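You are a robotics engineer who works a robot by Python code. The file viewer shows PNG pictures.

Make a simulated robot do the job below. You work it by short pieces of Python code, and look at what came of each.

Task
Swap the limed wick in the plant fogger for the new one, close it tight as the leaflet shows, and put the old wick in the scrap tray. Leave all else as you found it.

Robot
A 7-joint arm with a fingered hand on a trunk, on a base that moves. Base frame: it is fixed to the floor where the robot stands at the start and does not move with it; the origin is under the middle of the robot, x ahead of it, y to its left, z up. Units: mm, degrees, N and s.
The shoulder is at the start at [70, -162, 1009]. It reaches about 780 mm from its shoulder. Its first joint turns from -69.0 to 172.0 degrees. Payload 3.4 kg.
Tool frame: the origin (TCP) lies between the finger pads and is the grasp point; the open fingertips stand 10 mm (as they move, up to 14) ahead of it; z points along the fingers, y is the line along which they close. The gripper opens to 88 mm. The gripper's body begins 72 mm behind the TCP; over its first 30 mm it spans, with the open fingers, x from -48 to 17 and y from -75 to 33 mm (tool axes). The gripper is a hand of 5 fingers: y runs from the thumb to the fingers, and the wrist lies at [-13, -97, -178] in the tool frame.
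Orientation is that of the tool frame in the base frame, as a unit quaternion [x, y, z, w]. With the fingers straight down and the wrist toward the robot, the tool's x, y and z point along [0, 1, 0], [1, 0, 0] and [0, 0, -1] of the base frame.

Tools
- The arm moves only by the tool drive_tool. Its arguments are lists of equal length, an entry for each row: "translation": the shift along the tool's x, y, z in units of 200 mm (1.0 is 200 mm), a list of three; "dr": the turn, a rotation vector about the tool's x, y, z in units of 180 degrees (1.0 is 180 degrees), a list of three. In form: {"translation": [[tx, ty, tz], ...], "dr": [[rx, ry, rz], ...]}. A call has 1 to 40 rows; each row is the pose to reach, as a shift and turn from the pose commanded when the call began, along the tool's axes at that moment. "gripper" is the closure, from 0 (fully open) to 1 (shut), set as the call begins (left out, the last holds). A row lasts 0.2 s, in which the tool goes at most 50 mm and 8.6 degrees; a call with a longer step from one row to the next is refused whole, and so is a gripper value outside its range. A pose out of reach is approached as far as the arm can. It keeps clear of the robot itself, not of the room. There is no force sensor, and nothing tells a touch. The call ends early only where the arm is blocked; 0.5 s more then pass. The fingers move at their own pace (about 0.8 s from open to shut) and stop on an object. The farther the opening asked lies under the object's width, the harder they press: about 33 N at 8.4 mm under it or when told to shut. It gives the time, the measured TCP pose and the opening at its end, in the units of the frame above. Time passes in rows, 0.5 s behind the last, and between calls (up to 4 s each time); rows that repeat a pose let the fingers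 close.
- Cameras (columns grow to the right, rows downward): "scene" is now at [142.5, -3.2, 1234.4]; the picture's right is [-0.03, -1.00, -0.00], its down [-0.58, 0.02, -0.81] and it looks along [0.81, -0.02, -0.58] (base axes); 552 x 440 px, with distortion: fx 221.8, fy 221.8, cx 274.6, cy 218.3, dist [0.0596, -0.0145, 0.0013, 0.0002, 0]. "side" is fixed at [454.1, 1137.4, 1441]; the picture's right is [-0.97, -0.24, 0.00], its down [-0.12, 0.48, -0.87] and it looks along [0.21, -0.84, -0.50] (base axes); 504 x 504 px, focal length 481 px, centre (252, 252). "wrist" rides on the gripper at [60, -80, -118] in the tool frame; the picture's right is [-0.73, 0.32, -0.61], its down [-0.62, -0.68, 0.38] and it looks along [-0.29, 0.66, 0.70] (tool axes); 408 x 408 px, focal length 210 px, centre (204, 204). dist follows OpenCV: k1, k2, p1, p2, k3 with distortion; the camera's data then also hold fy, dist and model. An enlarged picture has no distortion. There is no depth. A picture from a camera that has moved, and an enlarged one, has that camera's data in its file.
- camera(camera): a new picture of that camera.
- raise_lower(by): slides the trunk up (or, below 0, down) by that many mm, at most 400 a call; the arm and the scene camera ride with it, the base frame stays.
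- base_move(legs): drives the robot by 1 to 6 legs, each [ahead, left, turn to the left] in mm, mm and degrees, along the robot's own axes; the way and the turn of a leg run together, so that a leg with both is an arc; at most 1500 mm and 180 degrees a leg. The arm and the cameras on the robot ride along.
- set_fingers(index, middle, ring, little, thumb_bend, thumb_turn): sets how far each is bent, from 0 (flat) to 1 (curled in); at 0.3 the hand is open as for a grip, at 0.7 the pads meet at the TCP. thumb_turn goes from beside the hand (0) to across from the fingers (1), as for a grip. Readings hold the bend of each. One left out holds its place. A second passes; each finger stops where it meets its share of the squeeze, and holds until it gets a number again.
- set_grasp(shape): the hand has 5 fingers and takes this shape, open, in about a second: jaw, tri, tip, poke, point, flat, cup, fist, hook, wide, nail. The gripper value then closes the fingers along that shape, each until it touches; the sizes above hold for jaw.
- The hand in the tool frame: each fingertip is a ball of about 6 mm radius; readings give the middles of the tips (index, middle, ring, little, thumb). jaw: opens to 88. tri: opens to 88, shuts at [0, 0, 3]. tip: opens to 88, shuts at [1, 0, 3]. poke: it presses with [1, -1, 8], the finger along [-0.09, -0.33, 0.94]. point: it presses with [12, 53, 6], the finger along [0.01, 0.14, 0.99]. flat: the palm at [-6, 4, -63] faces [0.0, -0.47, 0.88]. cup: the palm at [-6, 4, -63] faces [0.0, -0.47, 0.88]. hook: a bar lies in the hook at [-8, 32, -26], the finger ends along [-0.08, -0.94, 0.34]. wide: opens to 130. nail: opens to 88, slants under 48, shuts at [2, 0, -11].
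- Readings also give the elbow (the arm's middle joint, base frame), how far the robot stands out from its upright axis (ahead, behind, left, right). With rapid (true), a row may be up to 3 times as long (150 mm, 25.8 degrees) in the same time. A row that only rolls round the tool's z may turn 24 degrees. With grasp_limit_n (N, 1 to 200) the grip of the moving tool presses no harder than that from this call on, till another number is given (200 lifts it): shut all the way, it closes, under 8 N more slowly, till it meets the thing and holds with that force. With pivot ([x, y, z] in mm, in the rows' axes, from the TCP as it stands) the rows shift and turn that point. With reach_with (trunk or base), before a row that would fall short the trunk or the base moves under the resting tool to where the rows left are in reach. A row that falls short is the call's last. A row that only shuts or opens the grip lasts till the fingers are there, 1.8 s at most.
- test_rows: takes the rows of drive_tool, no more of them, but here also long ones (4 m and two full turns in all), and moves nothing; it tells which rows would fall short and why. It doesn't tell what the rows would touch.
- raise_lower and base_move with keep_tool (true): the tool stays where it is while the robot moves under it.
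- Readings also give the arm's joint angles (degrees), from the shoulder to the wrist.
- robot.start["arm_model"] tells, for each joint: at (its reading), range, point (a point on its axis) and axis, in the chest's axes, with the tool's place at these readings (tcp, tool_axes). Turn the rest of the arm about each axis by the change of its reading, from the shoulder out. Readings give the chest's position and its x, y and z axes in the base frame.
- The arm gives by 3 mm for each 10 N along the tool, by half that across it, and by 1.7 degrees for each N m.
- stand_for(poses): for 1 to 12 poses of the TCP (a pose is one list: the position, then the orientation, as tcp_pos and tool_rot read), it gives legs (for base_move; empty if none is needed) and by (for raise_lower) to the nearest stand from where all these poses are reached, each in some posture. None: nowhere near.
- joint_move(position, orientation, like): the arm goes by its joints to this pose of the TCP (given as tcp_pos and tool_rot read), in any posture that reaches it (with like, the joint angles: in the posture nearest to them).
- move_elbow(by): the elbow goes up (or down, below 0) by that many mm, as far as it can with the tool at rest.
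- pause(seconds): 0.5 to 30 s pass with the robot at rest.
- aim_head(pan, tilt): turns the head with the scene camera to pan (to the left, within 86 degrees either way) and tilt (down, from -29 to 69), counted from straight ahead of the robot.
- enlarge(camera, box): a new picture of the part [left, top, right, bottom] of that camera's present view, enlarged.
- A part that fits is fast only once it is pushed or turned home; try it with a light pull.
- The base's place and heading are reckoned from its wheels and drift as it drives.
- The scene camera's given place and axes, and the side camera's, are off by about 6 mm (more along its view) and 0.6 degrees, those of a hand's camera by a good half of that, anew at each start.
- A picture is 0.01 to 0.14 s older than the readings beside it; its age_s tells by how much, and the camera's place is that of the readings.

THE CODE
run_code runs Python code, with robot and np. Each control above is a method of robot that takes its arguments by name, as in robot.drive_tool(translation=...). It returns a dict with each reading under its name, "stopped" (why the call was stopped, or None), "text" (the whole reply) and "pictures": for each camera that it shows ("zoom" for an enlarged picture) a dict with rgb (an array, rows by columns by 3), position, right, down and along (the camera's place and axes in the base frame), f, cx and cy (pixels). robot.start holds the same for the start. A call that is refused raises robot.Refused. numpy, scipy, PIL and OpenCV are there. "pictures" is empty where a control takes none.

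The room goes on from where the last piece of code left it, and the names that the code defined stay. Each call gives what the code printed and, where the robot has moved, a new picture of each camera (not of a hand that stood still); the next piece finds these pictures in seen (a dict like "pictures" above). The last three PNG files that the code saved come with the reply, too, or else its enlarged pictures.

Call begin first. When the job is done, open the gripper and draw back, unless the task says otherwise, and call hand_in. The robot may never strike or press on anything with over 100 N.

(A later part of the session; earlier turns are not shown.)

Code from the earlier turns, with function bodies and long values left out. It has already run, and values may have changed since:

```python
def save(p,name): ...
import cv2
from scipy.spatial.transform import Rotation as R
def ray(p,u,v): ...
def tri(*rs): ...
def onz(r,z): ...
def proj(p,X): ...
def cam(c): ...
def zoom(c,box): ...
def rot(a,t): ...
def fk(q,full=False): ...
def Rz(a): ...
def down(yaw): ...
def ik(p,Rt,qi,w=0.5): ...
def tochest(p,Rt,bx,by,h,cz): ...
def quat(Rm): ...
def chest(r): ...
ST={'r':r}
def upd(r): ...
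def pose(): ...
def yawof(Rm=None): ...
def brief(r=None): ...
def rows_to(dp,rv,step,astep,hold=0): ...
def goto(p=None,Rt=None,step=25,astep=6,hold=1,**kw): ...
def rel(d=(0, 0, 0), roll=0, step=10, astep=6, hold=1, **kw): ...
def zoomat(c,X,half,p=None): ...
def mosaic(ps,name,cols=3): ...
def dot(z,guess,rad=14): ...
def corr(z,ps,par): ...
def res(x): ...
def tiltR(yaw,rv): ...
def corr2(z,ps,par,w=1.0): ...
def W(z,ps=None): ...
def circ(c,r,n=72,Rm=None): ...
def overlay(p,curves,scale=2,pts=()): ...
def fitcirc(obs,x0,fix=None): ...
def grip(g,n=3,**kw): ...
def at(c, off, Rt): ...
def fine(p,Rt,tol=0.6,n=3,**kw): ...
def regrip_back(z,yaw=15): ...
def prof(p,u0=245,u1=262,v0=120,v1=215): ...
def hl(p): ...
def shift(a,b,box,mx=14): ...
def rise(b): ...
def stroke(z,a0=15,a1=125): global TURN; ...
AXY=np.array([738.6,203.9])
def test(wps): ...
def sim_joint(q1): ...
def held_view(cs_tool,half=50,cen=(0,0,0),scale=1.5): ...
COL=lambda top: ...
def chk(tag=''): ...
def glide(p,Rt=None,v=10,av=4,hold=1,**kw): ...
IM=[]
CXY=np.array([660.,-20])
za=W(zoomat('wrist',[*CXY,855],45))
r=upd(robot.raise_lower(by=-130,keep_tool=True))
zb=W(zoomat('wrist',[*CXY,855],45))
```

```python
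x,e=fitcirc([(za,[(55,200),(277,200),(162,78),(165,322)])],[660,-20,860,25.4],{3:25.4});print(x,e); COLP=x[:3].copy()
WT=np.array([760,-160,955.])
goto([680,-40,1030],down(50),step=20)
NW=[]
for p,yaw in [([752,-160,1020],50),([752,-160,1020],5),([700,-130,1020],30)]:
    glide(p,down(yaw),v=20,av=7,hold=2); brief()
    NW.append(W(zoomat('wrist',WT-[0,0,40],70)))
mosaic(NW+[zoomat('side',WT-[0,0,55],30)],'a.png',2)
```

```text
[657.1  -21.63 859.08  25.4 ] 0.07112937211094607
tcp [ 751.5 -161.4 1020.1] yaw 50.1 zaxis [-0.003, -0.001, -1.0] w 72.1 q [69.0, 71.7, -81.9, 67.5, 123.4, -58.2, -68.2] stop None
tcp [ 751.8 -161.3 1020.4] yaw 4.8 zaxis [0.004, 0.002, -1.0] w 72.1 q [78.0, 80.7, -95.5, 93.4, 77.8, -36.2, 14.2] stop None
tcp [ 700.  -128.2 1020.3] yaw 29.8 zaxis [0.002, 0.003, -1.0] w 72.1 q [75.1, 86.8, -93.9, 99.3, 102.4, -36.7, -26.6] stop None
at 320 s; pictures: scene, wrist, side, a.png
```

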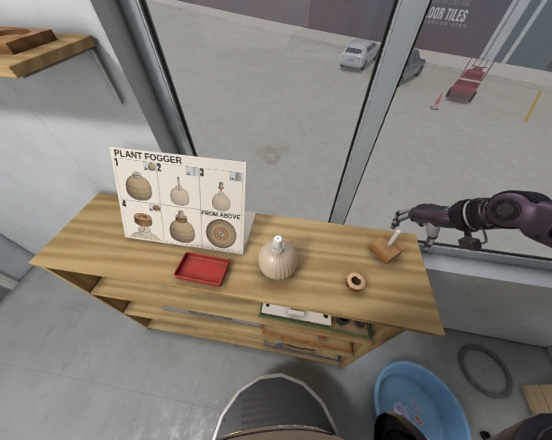

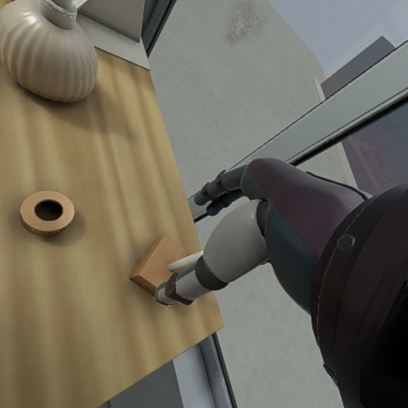

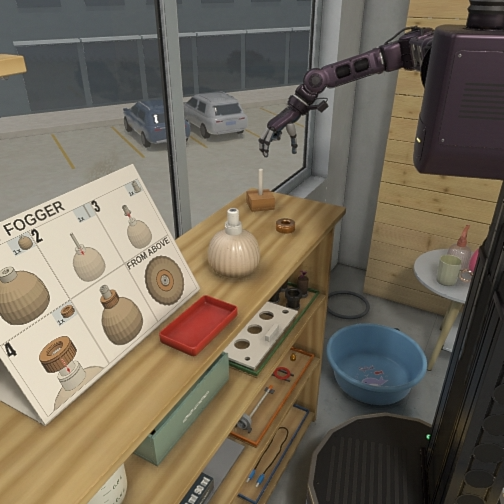

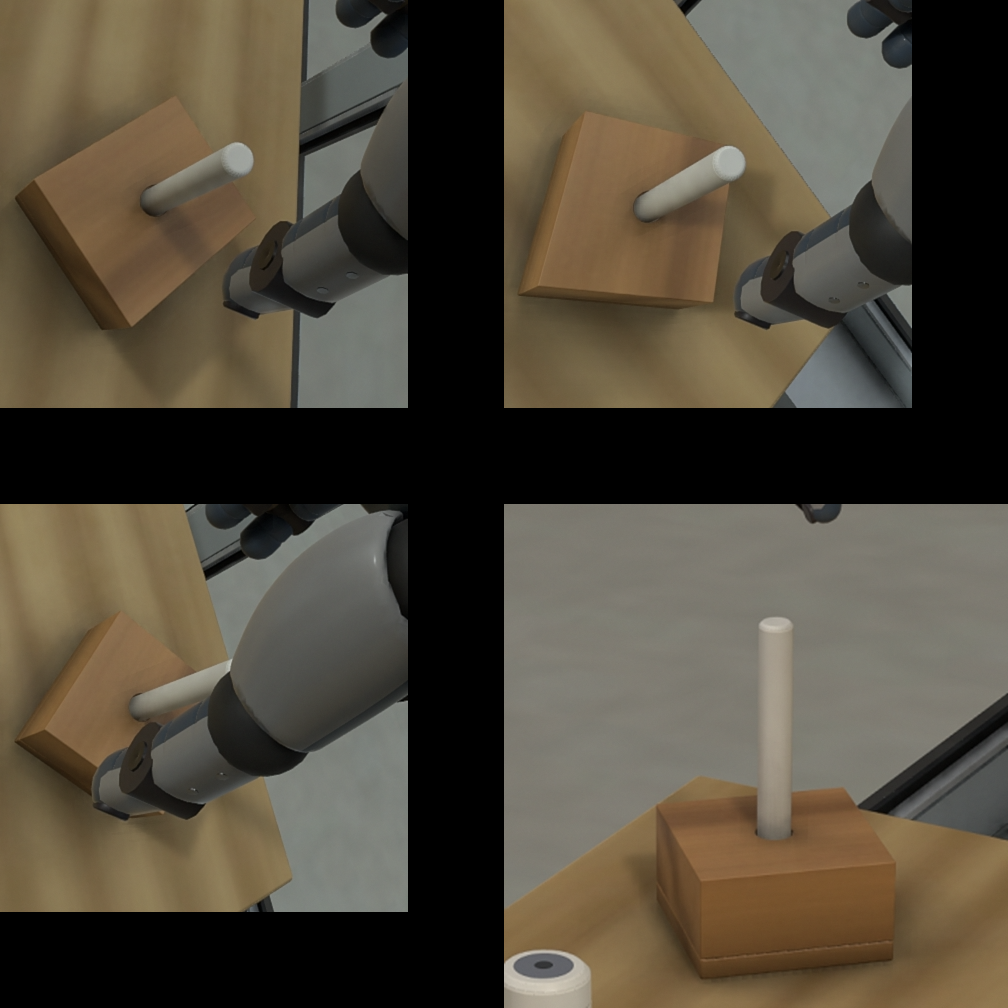

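```python
print('top',tri(ray(NW[0],238,159),ray(NW[1],226,162.5)))
print('hole',tri(ray(NW[0],154,201),ray(NW[1],143.5,206.5),ray(NW[2],140,202.5)))
print('corner',tri(ray(NW[0],37,179),ray(NW[1],37.5,292)), tri(ray(NW[0],15,198),ray(NW[1],15,293.5)))
HD=[]
glide([720,100,1050],down(40),v=20,av=7)
for p,yaw in [([*AXY,1040],20),([*AXY,1040],100),([*AXY,1030],65)]:
    glide(p,down(yaw),v=15,av=7,hold=2); brief()
    HD.append(W(zoomat('wrist',[*AXY,980],40)))
ds=[dot(z,proj(z,[*AXY,988.3]),18) for z in HD]; print(ds)
print(tri(*[ray(z,*d) for z,d in zip(HD,ds)]), [onz(ray(z,*d),988.3) for z,d in zip(HD,ds)])
cs=[circ([*AXY,985],12.5),circ([*AXY,955],18.5),circ([*AXY,955],12.5),circ([*AXY,951],18.5)]
mosaic([overlay(z,cs,1.5) for z in HD],'a.png')
```

```text
top (array([ 759.84, -155.3 ,  953.08]), [0.2, 0.2])
hole (array([ 760.32, -155.02,  872.59]), [0.2, 0.3, 0.3])
corner (array([ 711.13, -141.79,  884.05]), [1.1, 1.1]) (array([ 713.7 , -140.38,  835.64]), [0.0, 0.0])
tcp [ 738.2  204.3 1039.5] yaw 20.1 zaxis [-0.006, -0.005, -1.0] w 72.1 q [76.9, 41.3, -90.4, 119.5, 43.8, -69.7, 65.6] stop None
tcp [ 738.7  204.  1041.3] yaw 100.3 zaxis [0.001, 0.008, -1.0] w 72.1 q [78.0, 38.3, -88.2, 89.6, 111.6, -61.2, -58.0] stop None
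tcp [ 738.3  201.9 1029.4] yaw 64.7 zaxis [0.001, -0.006, -1.0] w 72.1 q [82.6, 44.4, -97.7, 106.4, 82.0, -42.5, -2.0] stop None
[(np.float64(201.61821705426357), np.float64(182.6531007751938)), (np.float64(200.64132553606237), np.float64(181.97270955165692)), (np.float64(200.5433962264151), np.float64(176.63396226415094))]
(array([738.81, 203.44, 987.91]), [0.4, 0.7, 0.4]) [array([738.18, 203.44, 988.3 ]), array([739.22, 203.85, 988.3 ]), array([738.39, 202.92, 988.3 ])]
at 332 s; pictures: scene, wrist, side, a.png
```

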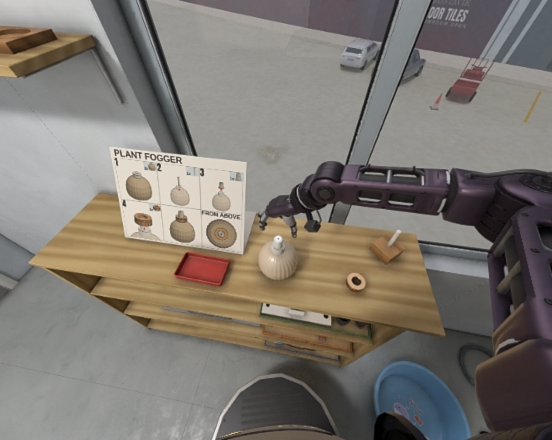

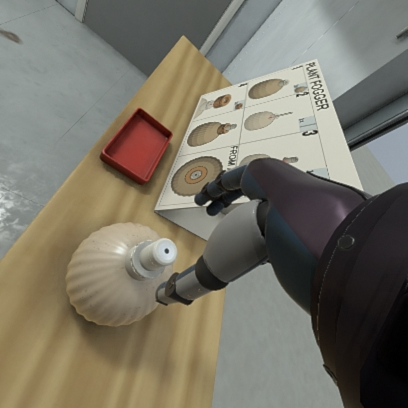

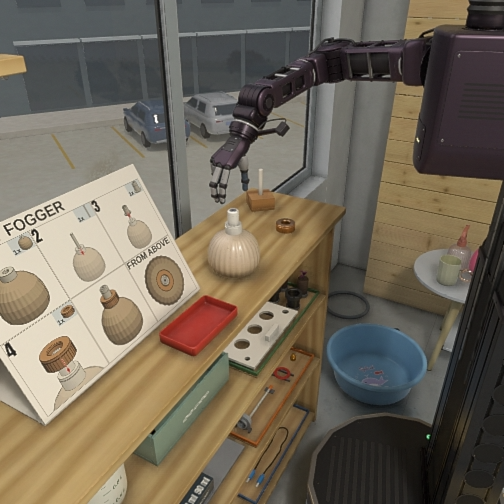

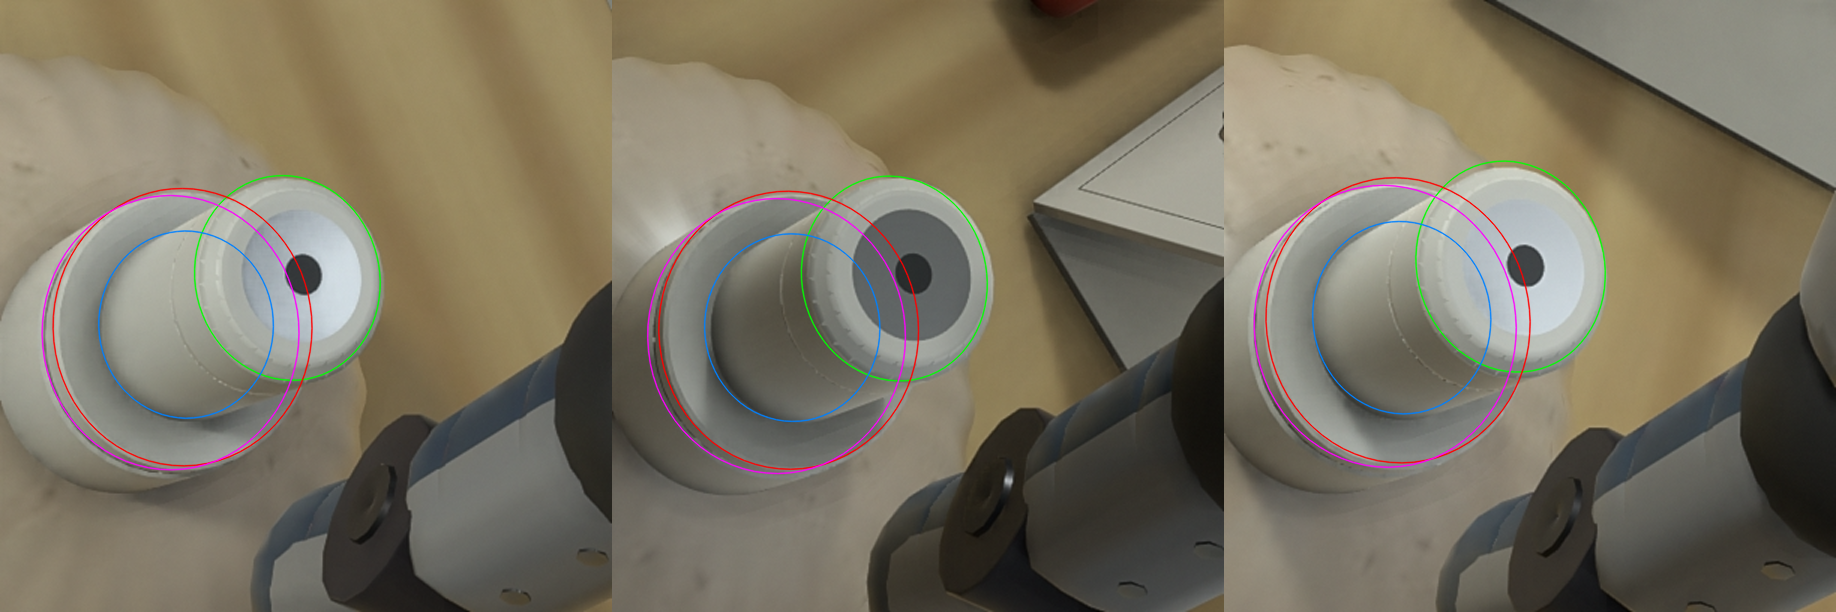

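```python
AXY=np.array([738.7,203.4])
grip(1-48/88,2)
glide([*AXY,995],down(50),v=8,hold=2)
glide([*AXY,975],down(50),v=4,hold=2); fine(np.array([*AXY,975]),down(50),n=2); brief()
HEAD=lambda top:[((0,0,-top+3),12.5),((0,0,33.3-top),18.5),((0,0,33.3-top),12.5)]
SN=[205,195,261,251]
i0,_=held_view(HEAD(13.3),cen=(0,0,10),half=45); s0=zoom('side',SN)
grip(1-34/88,2)
r=grip(1,4,grasp_limit_n=6); brief(); print(r['fingertips'])
i1,_=held_view(HEAD(13.3),cen=(0,0,10),half=45); s1=zoom('side',SN)
rel(d=(0,0,10),step=2,hold=2); brief(); print(ST['r']['fingertips'])
i2,_=held_view(HEAD(13.3),cen=(0,0,10),half=45); s2_=zoom('side',SN)
mosaic([i0,i1,i2,s0,s1,s2_],'a.png',3)
```

```text
tcp [738.3 202.8 977.8] yaw 49.8 zaxis [0.001, -0.003, -1.0] w 48.2 q [72.9, 43.3, -97.3, 107.5, 55.3, -41.7, 26.9] stop None
tcp [738.4 202.9 977.6] yaw 49.8 zaxis [0.001, -0.003, -1.0] w 19.4 q [72.9, 43.2, -97.3, 107.5, 55.4, -41.7, 26.9] stop None
[[7.4, 13.8, 3.0], [-7.4, 14.4, 3.2], [-20.8, -6.1, -52.5], [-29.8, -7.3, -55.8], [0.1, -17.4, 2.0]]
tcp [738.3 204.3 985.8] yaw 49.8 zaxis [0.001, -0.003, -1.0] w 18.7 q [74.0, 43.5, -96.9, 108.4, 56.5, -42.7, 26.8] stop None
[[8.6, 14.1, 3.2], [-7.6, 15.0, 3.5], [-21.1, -5.7, -54.5], [-31.3, -4.7, -59.2], [0.1, -17.4, 2.0]]
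at 345 s; pictures: scene, wrist, side, a.png
```

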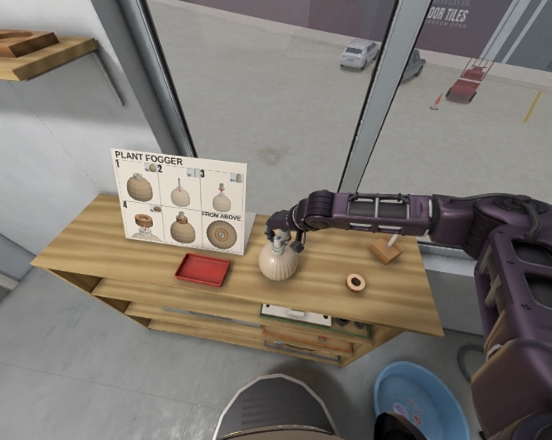

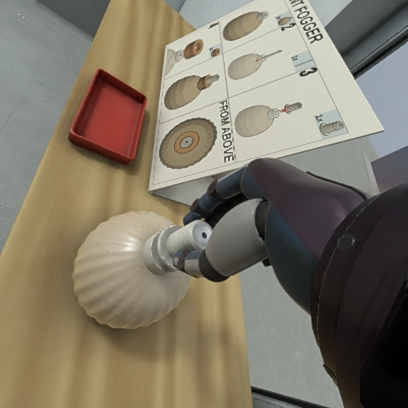

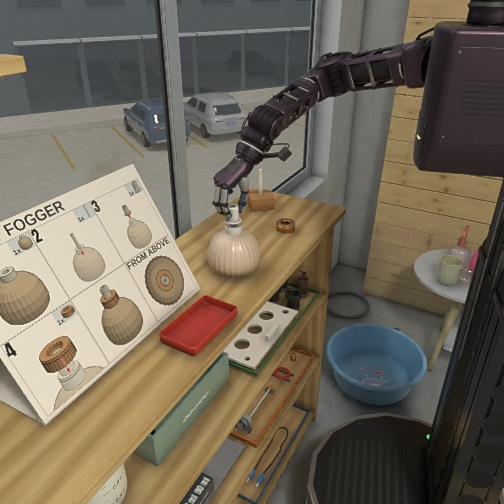

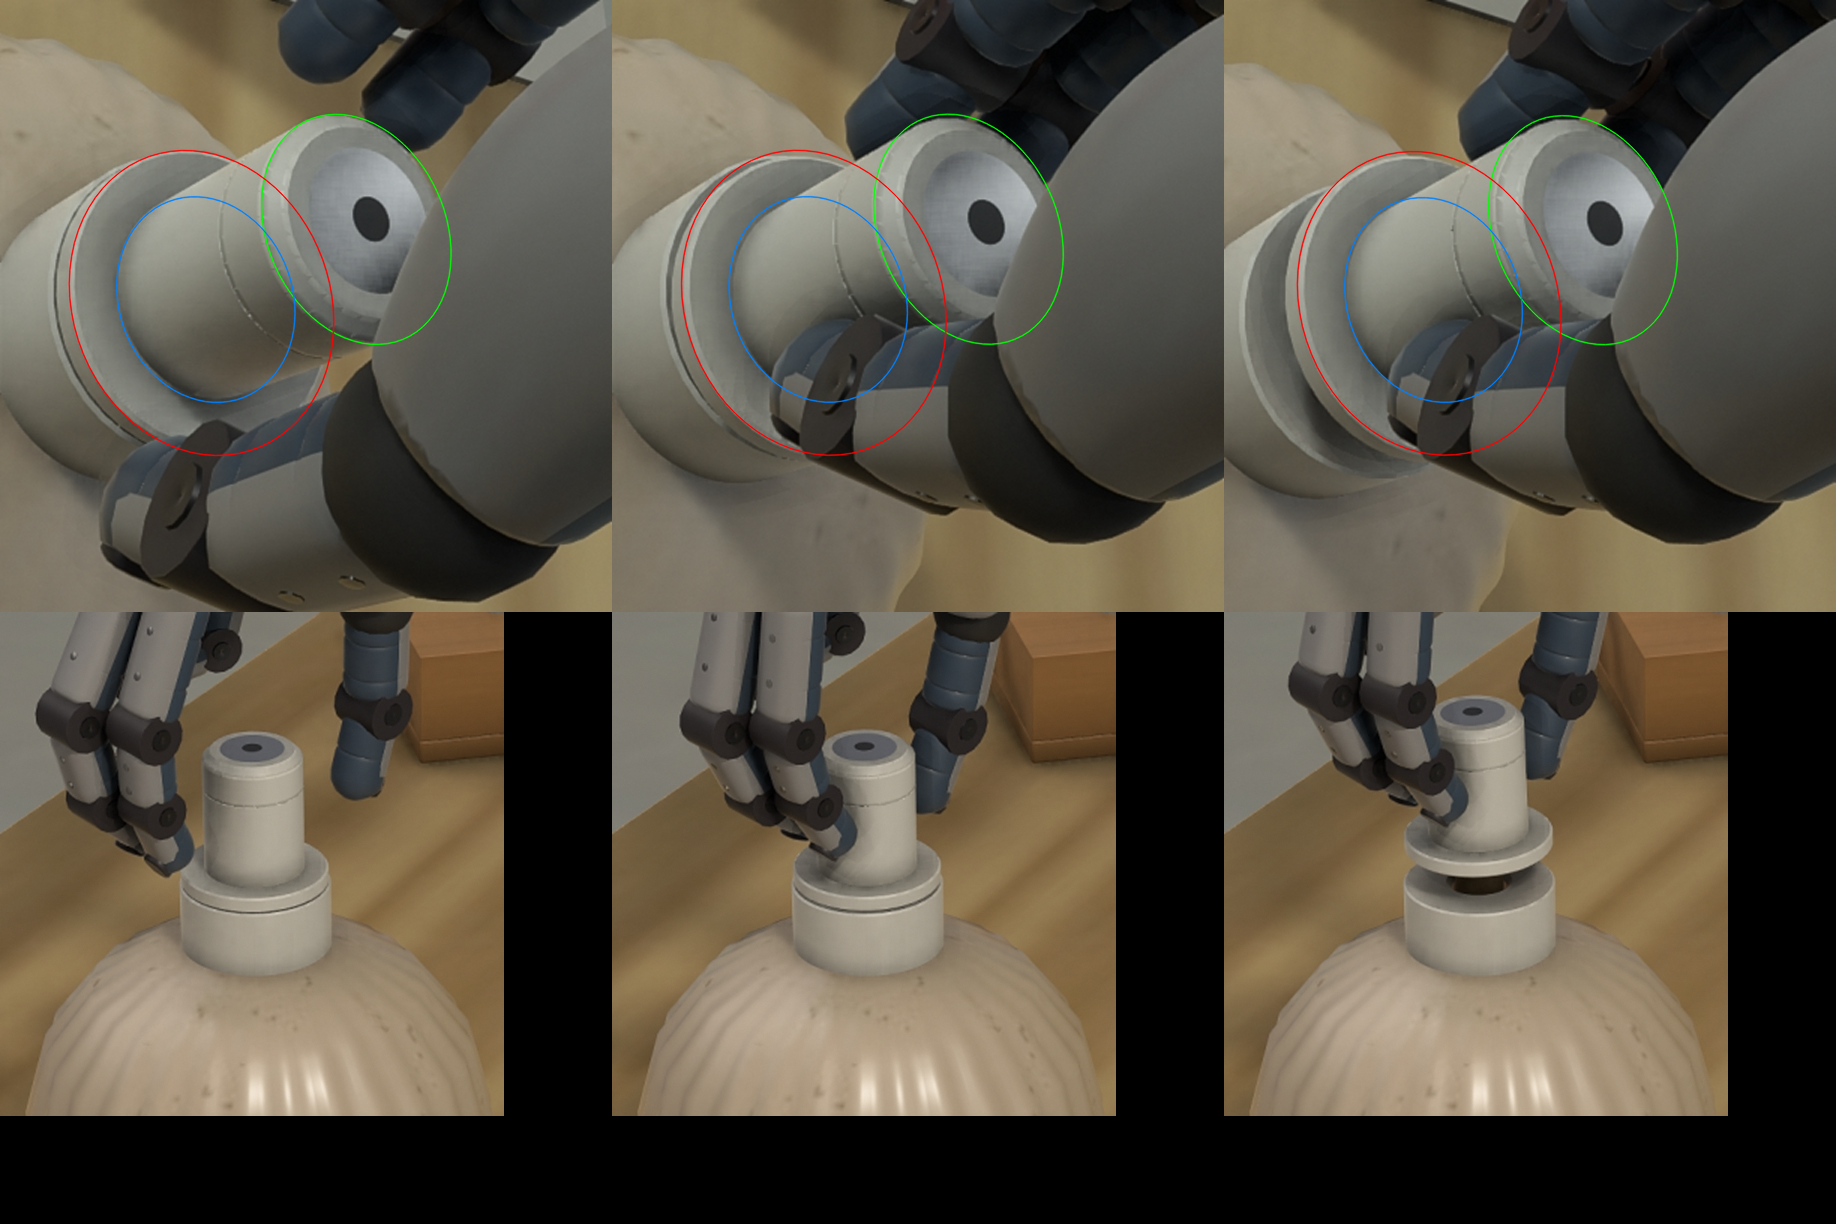

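```python
rel(d=(0,0,15),step=2,hold=1); brief(); s0=zoom('side',[205,185,261,241])
rel(d=(0,0,30),step=3,hold=2); brief(); s1=zoom('side',[205,185,261,241])
i2,_=held_view(HEAD(13.3),cen=(0,0,25),half=55)
mosaic([s0,s1,i2],'a.png',3)
```

```text
tcp [737.4 203.7 999.3] yaw 49.8 zaxis [0.001, -0.003, -1.0] w 18.7 q [77.7, 44.0, -98.3, 110.1, 58.6, -43.4, 27.7] stop None
tcp [ 738.9  203.9 1031. ] yaw 49.8 zaxis [0.001, -0.003, -1.0] w 18.7 q [81.0, 44.9, -96.8, 112.2, 62.7, -46.3, 26.9] stop None
at 349 s; pictures: scene, wrist, side, a.png
```

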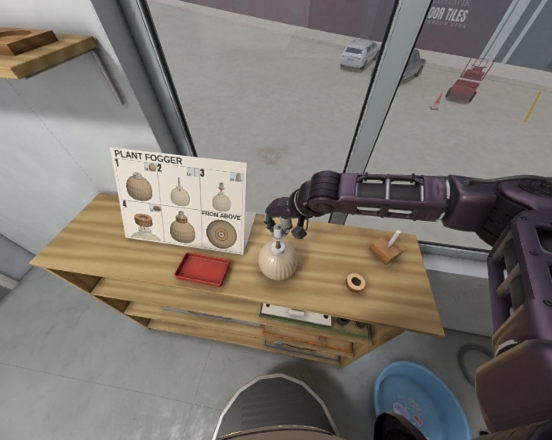

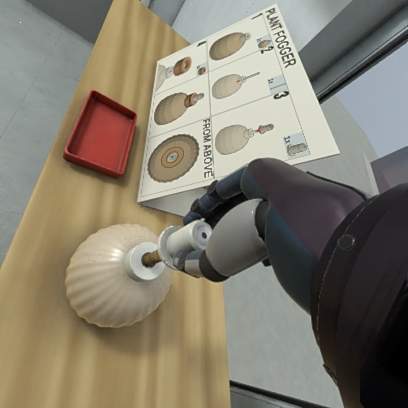

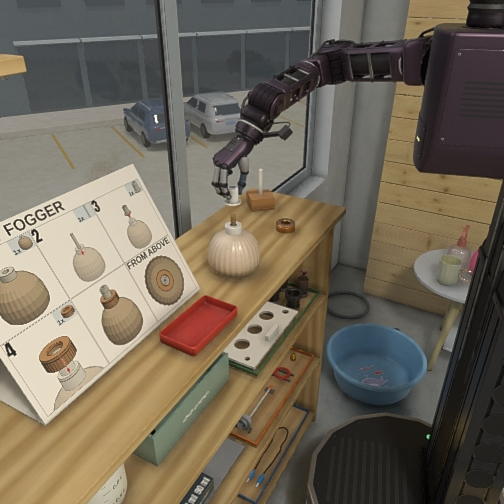

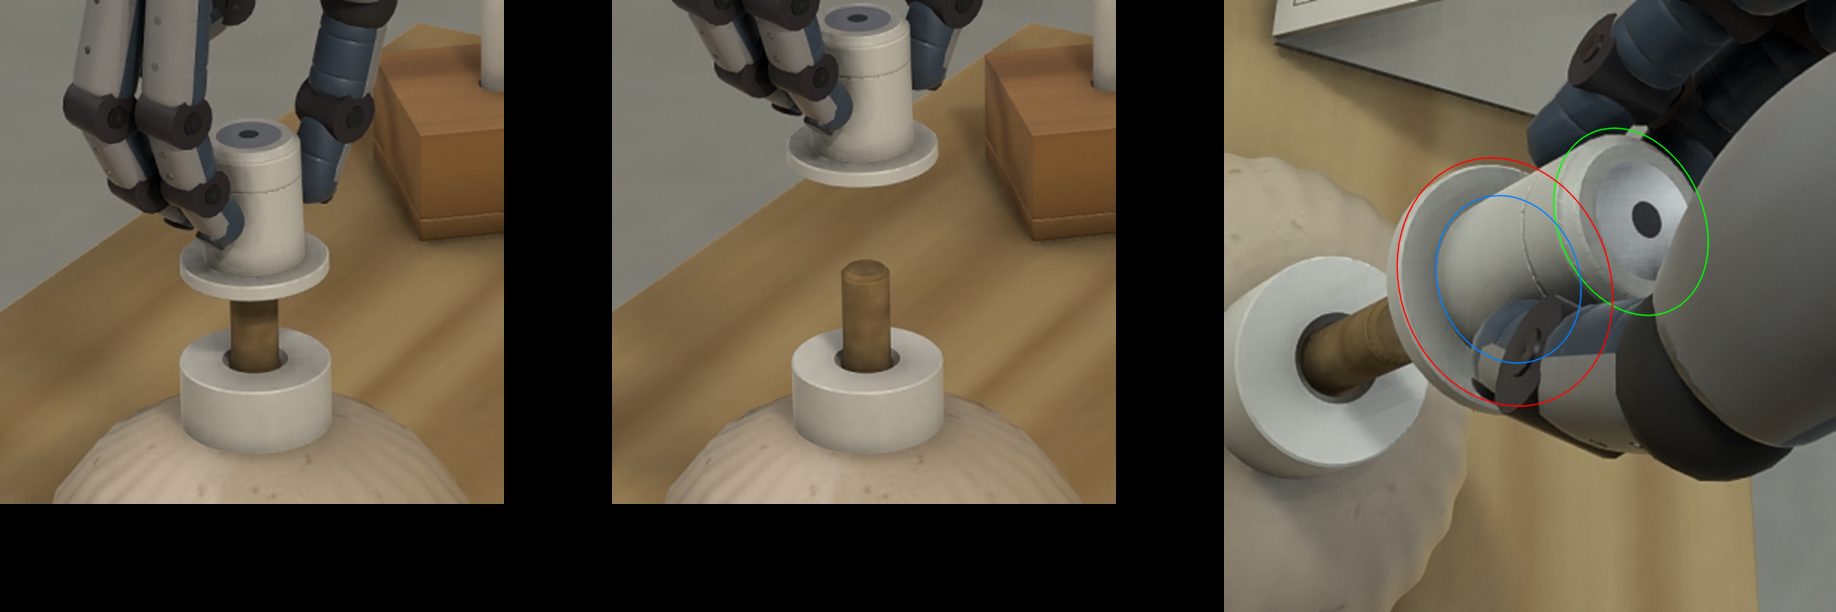

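```python
HXY=np.array([700.,68])
glide([*HXY,1015],down(50),v=8); brief()
assert 16<ST['r']['width']<23
glide([*HXY,875],down(50),v=8,hold=2); brief()
assert 16<ST['r']['width']<23
glide([*HXY,866],down(50),v=3,hold=2); brief()
i0,_=held_view(HEAD(13.3),cen=(0,0,15),half=45); s0=zoomat('side',[*HXY,860],25); c0=zoomat('scene',[*HXY,860],40)
mosaic([i0,s0,c0],'a.png',3)
```

```text
tcp [ 698.5   69.  1016.9] yaw 49.8 zaxis [0.001, -0.003, -1.0] w 18.0 q [79.3, 69.0, -100.1, 117.0, 75.8, -37.2, 1.6] stop None
tcp [700.3  68.1 874.3] yaw 50.0 zaxis [0.002, -0.001, -1.0] w 18.8 q [61.4, 58.4, -103.5, 98.3, 66.4, -19.0, -0.6] stop None
tcp [699.1  67.5 867.3] yaw 49.9 zaxis [-0.001, -0.002, -1.0] w 18.8 q [60.4, 57.6, -103.5, 97.1, 66.1, -18.1, -0.8] stop None
at 361 s; pictures: scene, wrist, side, a.png
```

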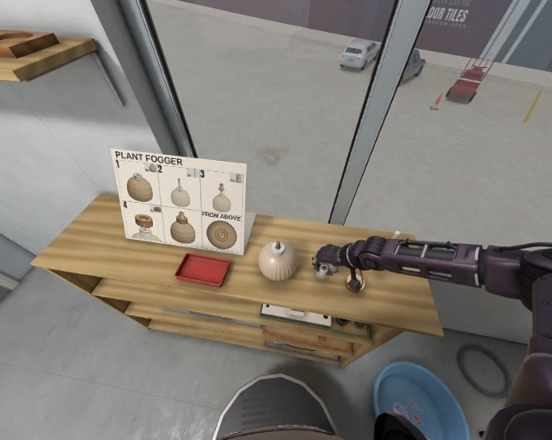

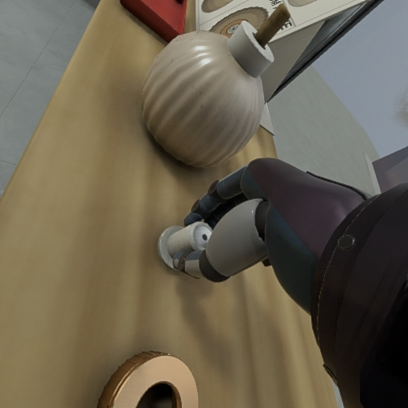

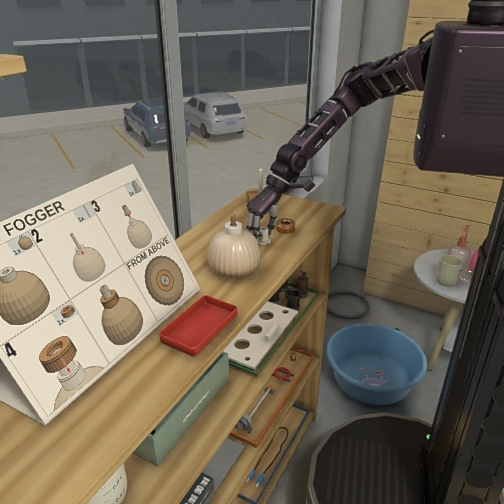

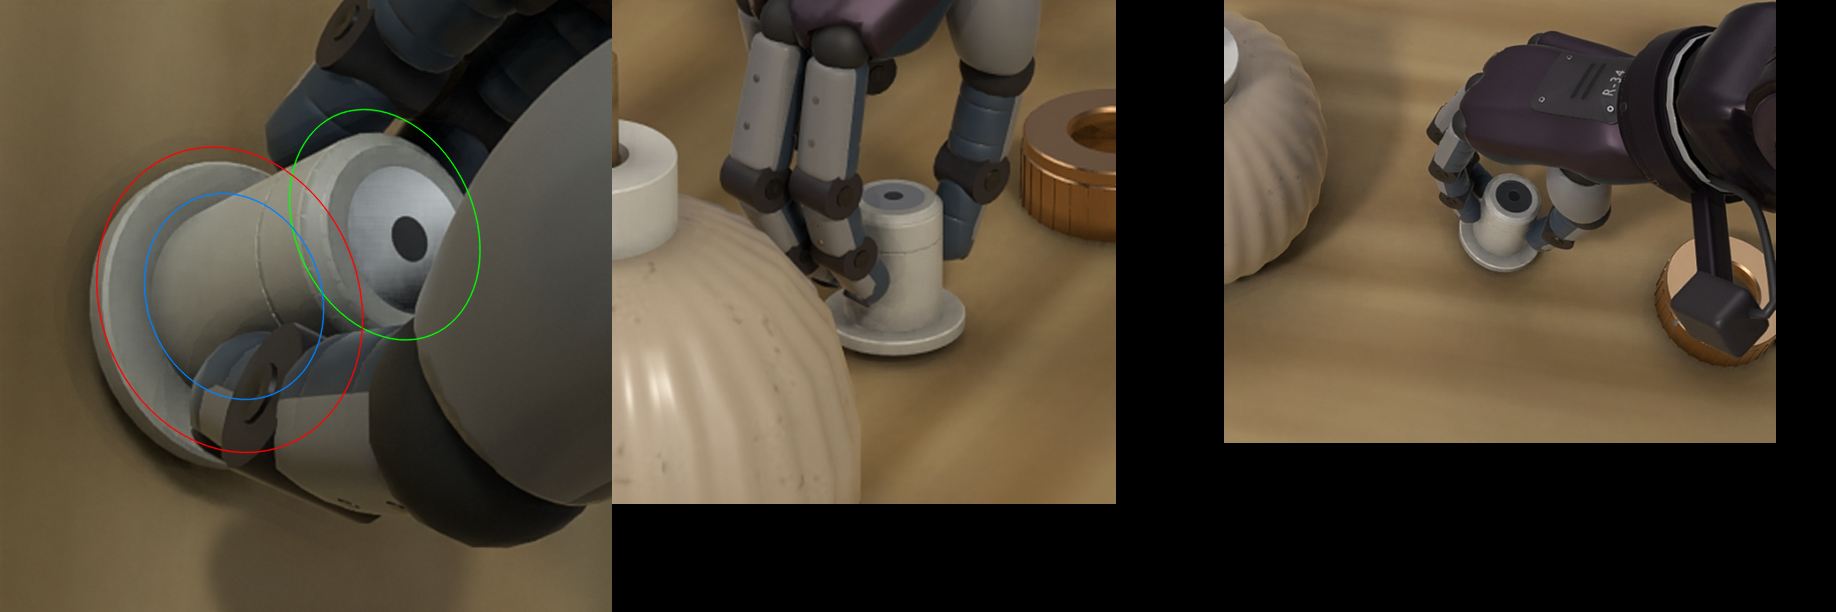

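```python
rel(d=(0,0,-1.5),hold=2); brief(); s1=zoomat('side',[*HXY,860],25)
rel(d=(0,0,-1.5),hold=2); brief(); s2_=zoomat('side',[*HXY,860],25)
print(shift(s0,s1,(260,300,350,350),15),shift(s1,s2_,(260,300,350,350),15))
grip(1-46/88,4); brief()
rel(d=(0,0,55),step=6,hold=2); brief()
za=W(zoomat('wrist',[*HXY,865],40))
d=dot(za,proj(za,[*HXY,875.5]),22); print(d, onz(ray(za,*d),875.3))
glide([*HXY,1020],down(50),v=20)
glide([*AXY,1020],down(50),v=15,hold=2); brief()
zb=W(zoomat('wrist',[*AXY,960],40))
glide([*AXY,1020],down(105),av=7,hold=2); brief()
zc=W(zoomat('wrist',[*AXY,960],40))
cs=[circ([*AXY,951.5],18.5),circ([*AXY,951.5],8),circ([*AXY,976],6)]
mosaic([overlay(za,[],1.5,[[*HXY,875.3]]),overlay(zb,cs,1.5),overlay(zc,cs,1.5)],'a.png',3)
```

```text
tcp [700.2  67.  864.3] yaw 49.9 zaxis [-0.001, -0.002, -1.0] w 18.8 q [60.3, 57.4, -103.7, 96.6, 66.4, -17.9, -1.1] stop None
tcp [699.2  66.1 863.9] yaw 49.9 zaxis [-0.001, -0.002, -1.0] w 18.9 q [60.1, 57.3, -103.7, 96.4, 66.3, -17.7, -1.1] stop None
(-3.5, 4.75, 0.98) (0.0, 4.5, 0.97)
tcp [699.1  66.  863.7] yaw 49.9 zaxis [-0.001, -0.002, -1.0] w 46.5 q [60.1, 57.3, -103.7, 96.4, 66.3, -17.7, -1.1] stop None
tcp [699.   66.9 918.3] yaw 49.9 zaxis [-0.001, -0.002, -1.0] w 46.5 q [68.1, 62.4, -104.5, 105.5, 67.8, -24.0, 1.2] stop None
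(np.float64(208.02564102564102), np.float64(182.06043956043956)) [700.06  66.15 875.3 ]
tcp [ 738.9  204.4 1020.2] yaw 49.9 zaxis [-0.004, -0.001, -1.0] w 46.5 q [80.6, 44.8, -97.6, 111.2, 63.0, -44.9, 26.0] stop None
tcp [ 738.9  203.5 1019.2] yaw 105.2 zaxis [-0.003, 0.004, -1.0] w 46.5 q [79.0, 36.5, -91.5, 86.0, 115.4, -62.2, -65.4] stop None
at 375 s; pictures: scene, wrist, side, a.png
```

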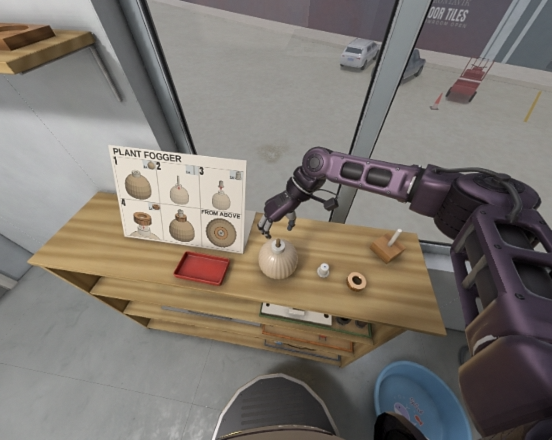

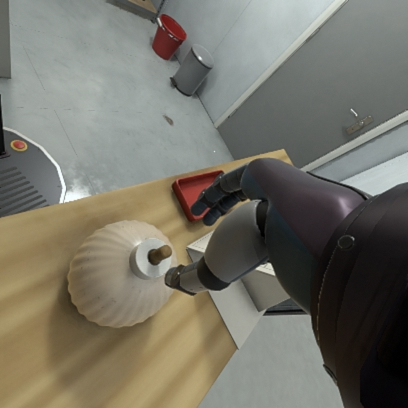

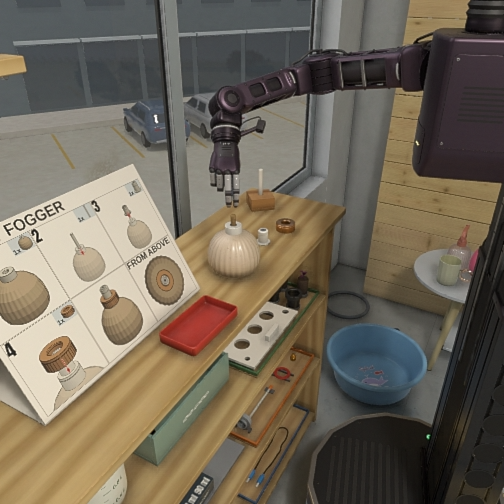

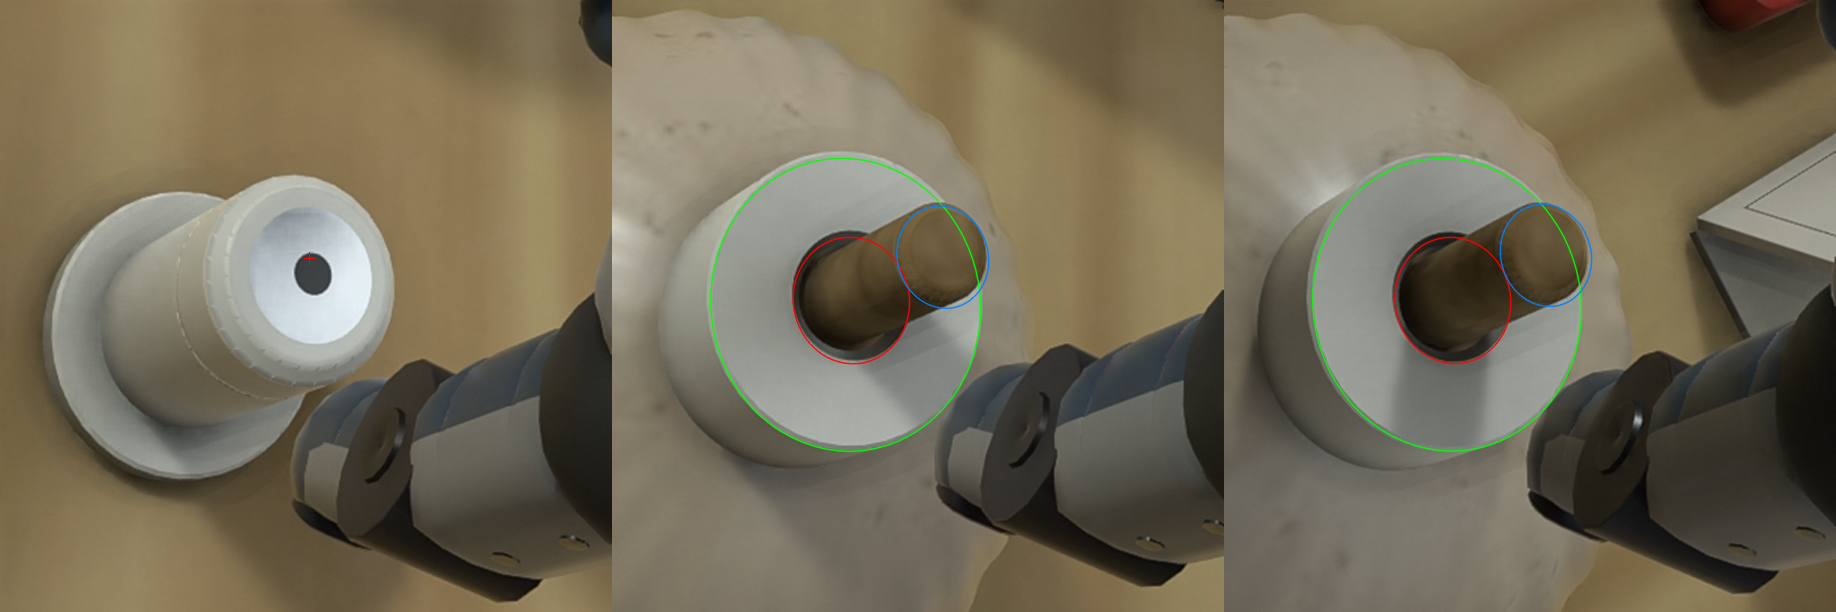

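```python
HEADP=np.array([700.1,66.2,875.3])
TC=np.array([735,440,850.])
glide([*AXY,1020],down(50),av=7,hold=2); brief()
ta=W(zoomat('wrist',TC,60))
glide([660,300,1020],down(50),v=15,hold=2); brief()
tb=W(zoomat('wrist',TC,80))
mosaic([cv2.resize(ta['rgb'],None,fx=2,fy=2),cv2.resize(tb['rgb'],None,fx=2,fy=2)],'a.png')
```

```text
tcp [ 738.2  202.6 1020.4] yaw 49.9 zaxis [-0.001, 0.004, -1.0] w 46.5 q [82.0, 44.8, -100.0, 111.3, 62.6, -43.1, 27.1] stop None
tcp [ 660.5  300.9 1020.5] yaw 49.9 zaxis [-0.001, -0.004, -1.0] w 46.5 q [76.1, 30.9, -97.0, 123.5, 43.2, -60.5, 53.5] stop None
at 381 s; pictures: scene, wrist, side, a.png
```

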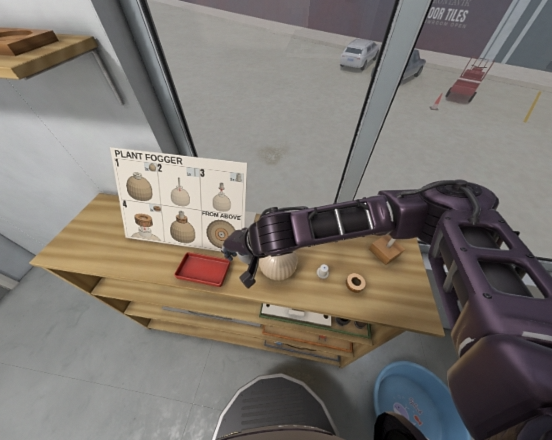

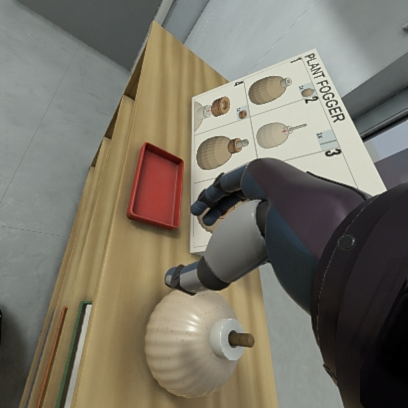

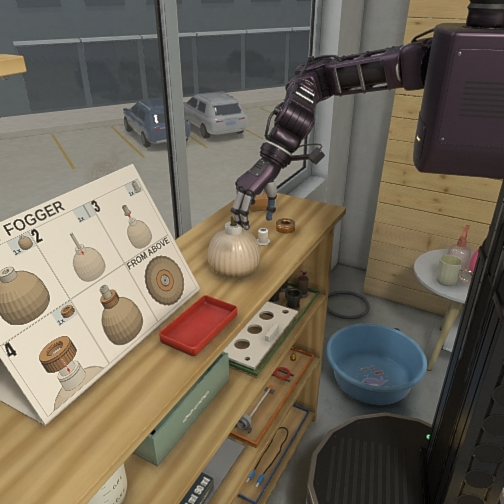

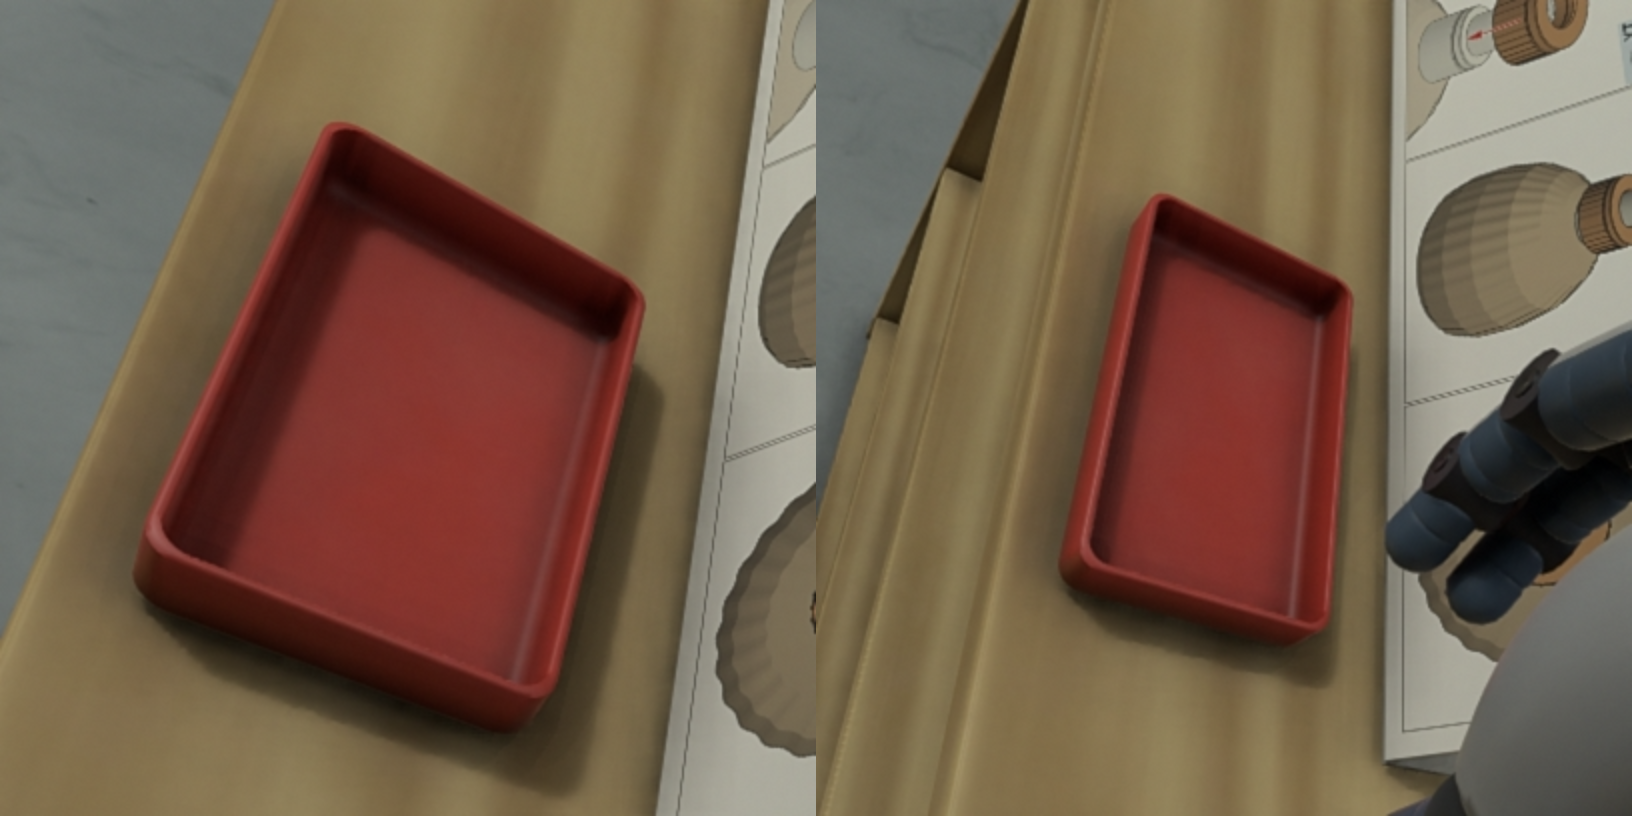

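```python
A=[(335,124),(642,294),(545,697),(150,540)]; B=[(1158,196),(1351,290),(1324,631),(1082,556)]
TR=[]
for a,b_ in zip(A,B):
    X,e=tri(ray(ta,a[0]/2,a[1]/2),ray(tb,(b_[0]-816)/2,b_[1]/2)); TR.append(X); print(X,e)
TR=np.array(TR); TCEN=TR.mean(0); ul=(TR[0]+TR[1]-TR[2]-TR[3])/2; print(TCEN,ul,np.linalg.norm(ul),np.linalg.norm(TR[0]-TR[1]),np.degrees(np.arctan2(ul[1],ul[0])))
ul[2]=0; ul/=np.linalg.norm(ul); TY=np.degrees(np.arctan2(ul[1],ul[0]))
def Rlay(t,yaw=None): return down(TY if yaw is None else yaw)@R.from_rotvec(np.radians([-t,0,0])).as_matrix()
c,Rc=chest(ST['r']); q=np.array(ST['r']['joint angles'])
for t in (0,30,45,55,65):
    Rt=Rlay(t); tip=TCEN+ul*50; tip[2]=848; p=tip-Rt[:,2]*100
    q,e=ik(Rc.T@(p-c),Rc.T@Rt,q); pts=fk(q,True)[2]
    print(t,'z',Rt[:,2],'tcp',p,'wrist',p+Rt@[-13,-97,-178],'cam',p+Rt@[60,-80,-118],'thumbbase',p+Rt@[0,-57,-70],q.round(0),round(e,1))
```

```text
[723.5  517.85 860.64] [0.3, 0.3]
[800.94 494.58 860.42] [0.5, 0.5]
[758.37 356.45 860.7 ] [0.9, 0.9]
[681.76 382.48 858.85] [0.6, 0.6]
[741.14 437.84 860.15] [ 42.16 136.75   0.75] 143.10247779416747 80.86961164922407 72.86619898002213
0 z [ 0.  0. -1.] tcp [755.87 485.62 948.  ] wrist [ 739.72  389.09 1126.  ] cam [ 674.97  426.85 1066.  ] thumbbase [ 739.08  431.15 1018.  ] [ 65.  -9. -86.  53.  73. -45. -13.] 0.0
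30 z [ 0.15  0.48 -0.87] tcp [741.14 437.84 934.6 ] wrist [ 702.6   268.68 1040.26] cam [646.01 332.93 996.79] thumbbase [716.29 357.22 966.72] [ 43.  10. -68.  75.  80. -24. -41.] 0.0
45 z [ 0.21  0.68 -0.71] tcp [735.04 418.05 918.71] wrist [690.18 228.39 975.99] cam [636.46 301.93 945.58] thumbbase [708.58 332.23 927.9 ] [ 25.   6. -44.  69. 105. -35. -88.] 0.0
55 z [ 0.24  0.78 -0.57] tcp [731.74 407.34 905.36] wrist [684.81 211.   928.  ] cam [632.41 288.8  907.51] thumbbase [705.21 321.3  898.82] [  21.    0.  -31.   57.  116.  -49. -111.] 0.0
65 z [ 0.27  0.87 -0.42] tcp [729.17 399.01 890.26] wrist [681.99 201.84 877.58] cam [630.37 282.18 867.63] thumbbase [703.38 315.36 868.19] [  25.   -5.  -22.   35.  127.  -66. -131.] 0.0
at 381 s; pictures: none, as the robot has not moved
```

```python
grip(1-34/88,2)
glide([*AXY,1015],down(30),v=15,hold=1)
glide([*AXY,990],down(30),v=6,hold=2)
glide([*AXY,968],down(30),v=4,hold=2); brief()
WICK=lambda top,L=110:[((0,0,-top),6),((0,0,L-top),6),((0,0,17),6)]
i0,_=held_view(WICK(8),cen=(0,0,5),half=40); s0=zoom('side',SN)
grip(1-20/88,2)
r=grip(1,4,grasp_limit_n=6); brief(); print(r['fingertips'])
i1,_=held_view(WICK(8),cen=(0,0,5),half=40); s1=zoom('side',SN)
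rel(d=(0,0,14),step=2,hold=2); brief(); print(ST['r']['fingertips'])
i2,_=held_view(WICK(8),cen=(0,0,5),half=40); s2_=zoom('side',SN)
mosaic([i0,i1,i2,s0,s1,s2_],'a.png',3)
```

```text
tcp [739.7 202.8 968.7] yaw 30.2 zaxis [0.006, 0.003, -1.0] w 34.1 q [71.0, 41.8, -97.2, 112.3, 37.0, -53.3, 57.8] stop None
tcp [739.5 202.8 968.8] yaw 30.2 zaxis [0.006, 0.003, -1.0] w 4.1 q [71.0, 41.8, -97.1, 112.3, 37.0, -53.3, 57.8] stop None
[[7.3, 8.6, 3.9], [-6.9, 7.5, 3.0], [-20.9, -6.2, -50.3], [-30.2, -7.0, -56.2], [-0.3, -9.5, 2.6]]
tcp [738.6 202.3 983.4] yaw 30.3 zaxis [0.006, 0.003, -1.0] w 5.5 q [72.6, 42.2, -96.4, 113.8, 39.0, -54.8, 57.4] stop None
[[6.8, 8.5, 2.2], [-6.9, 7.5, 3.0], [-20.5, -5.2, -51.8], [-30.4, -6.5, -56.9], [-0.1, -8.7, 1.8]]
at 395 s; pictures: scene, wrist, side, a.png
```

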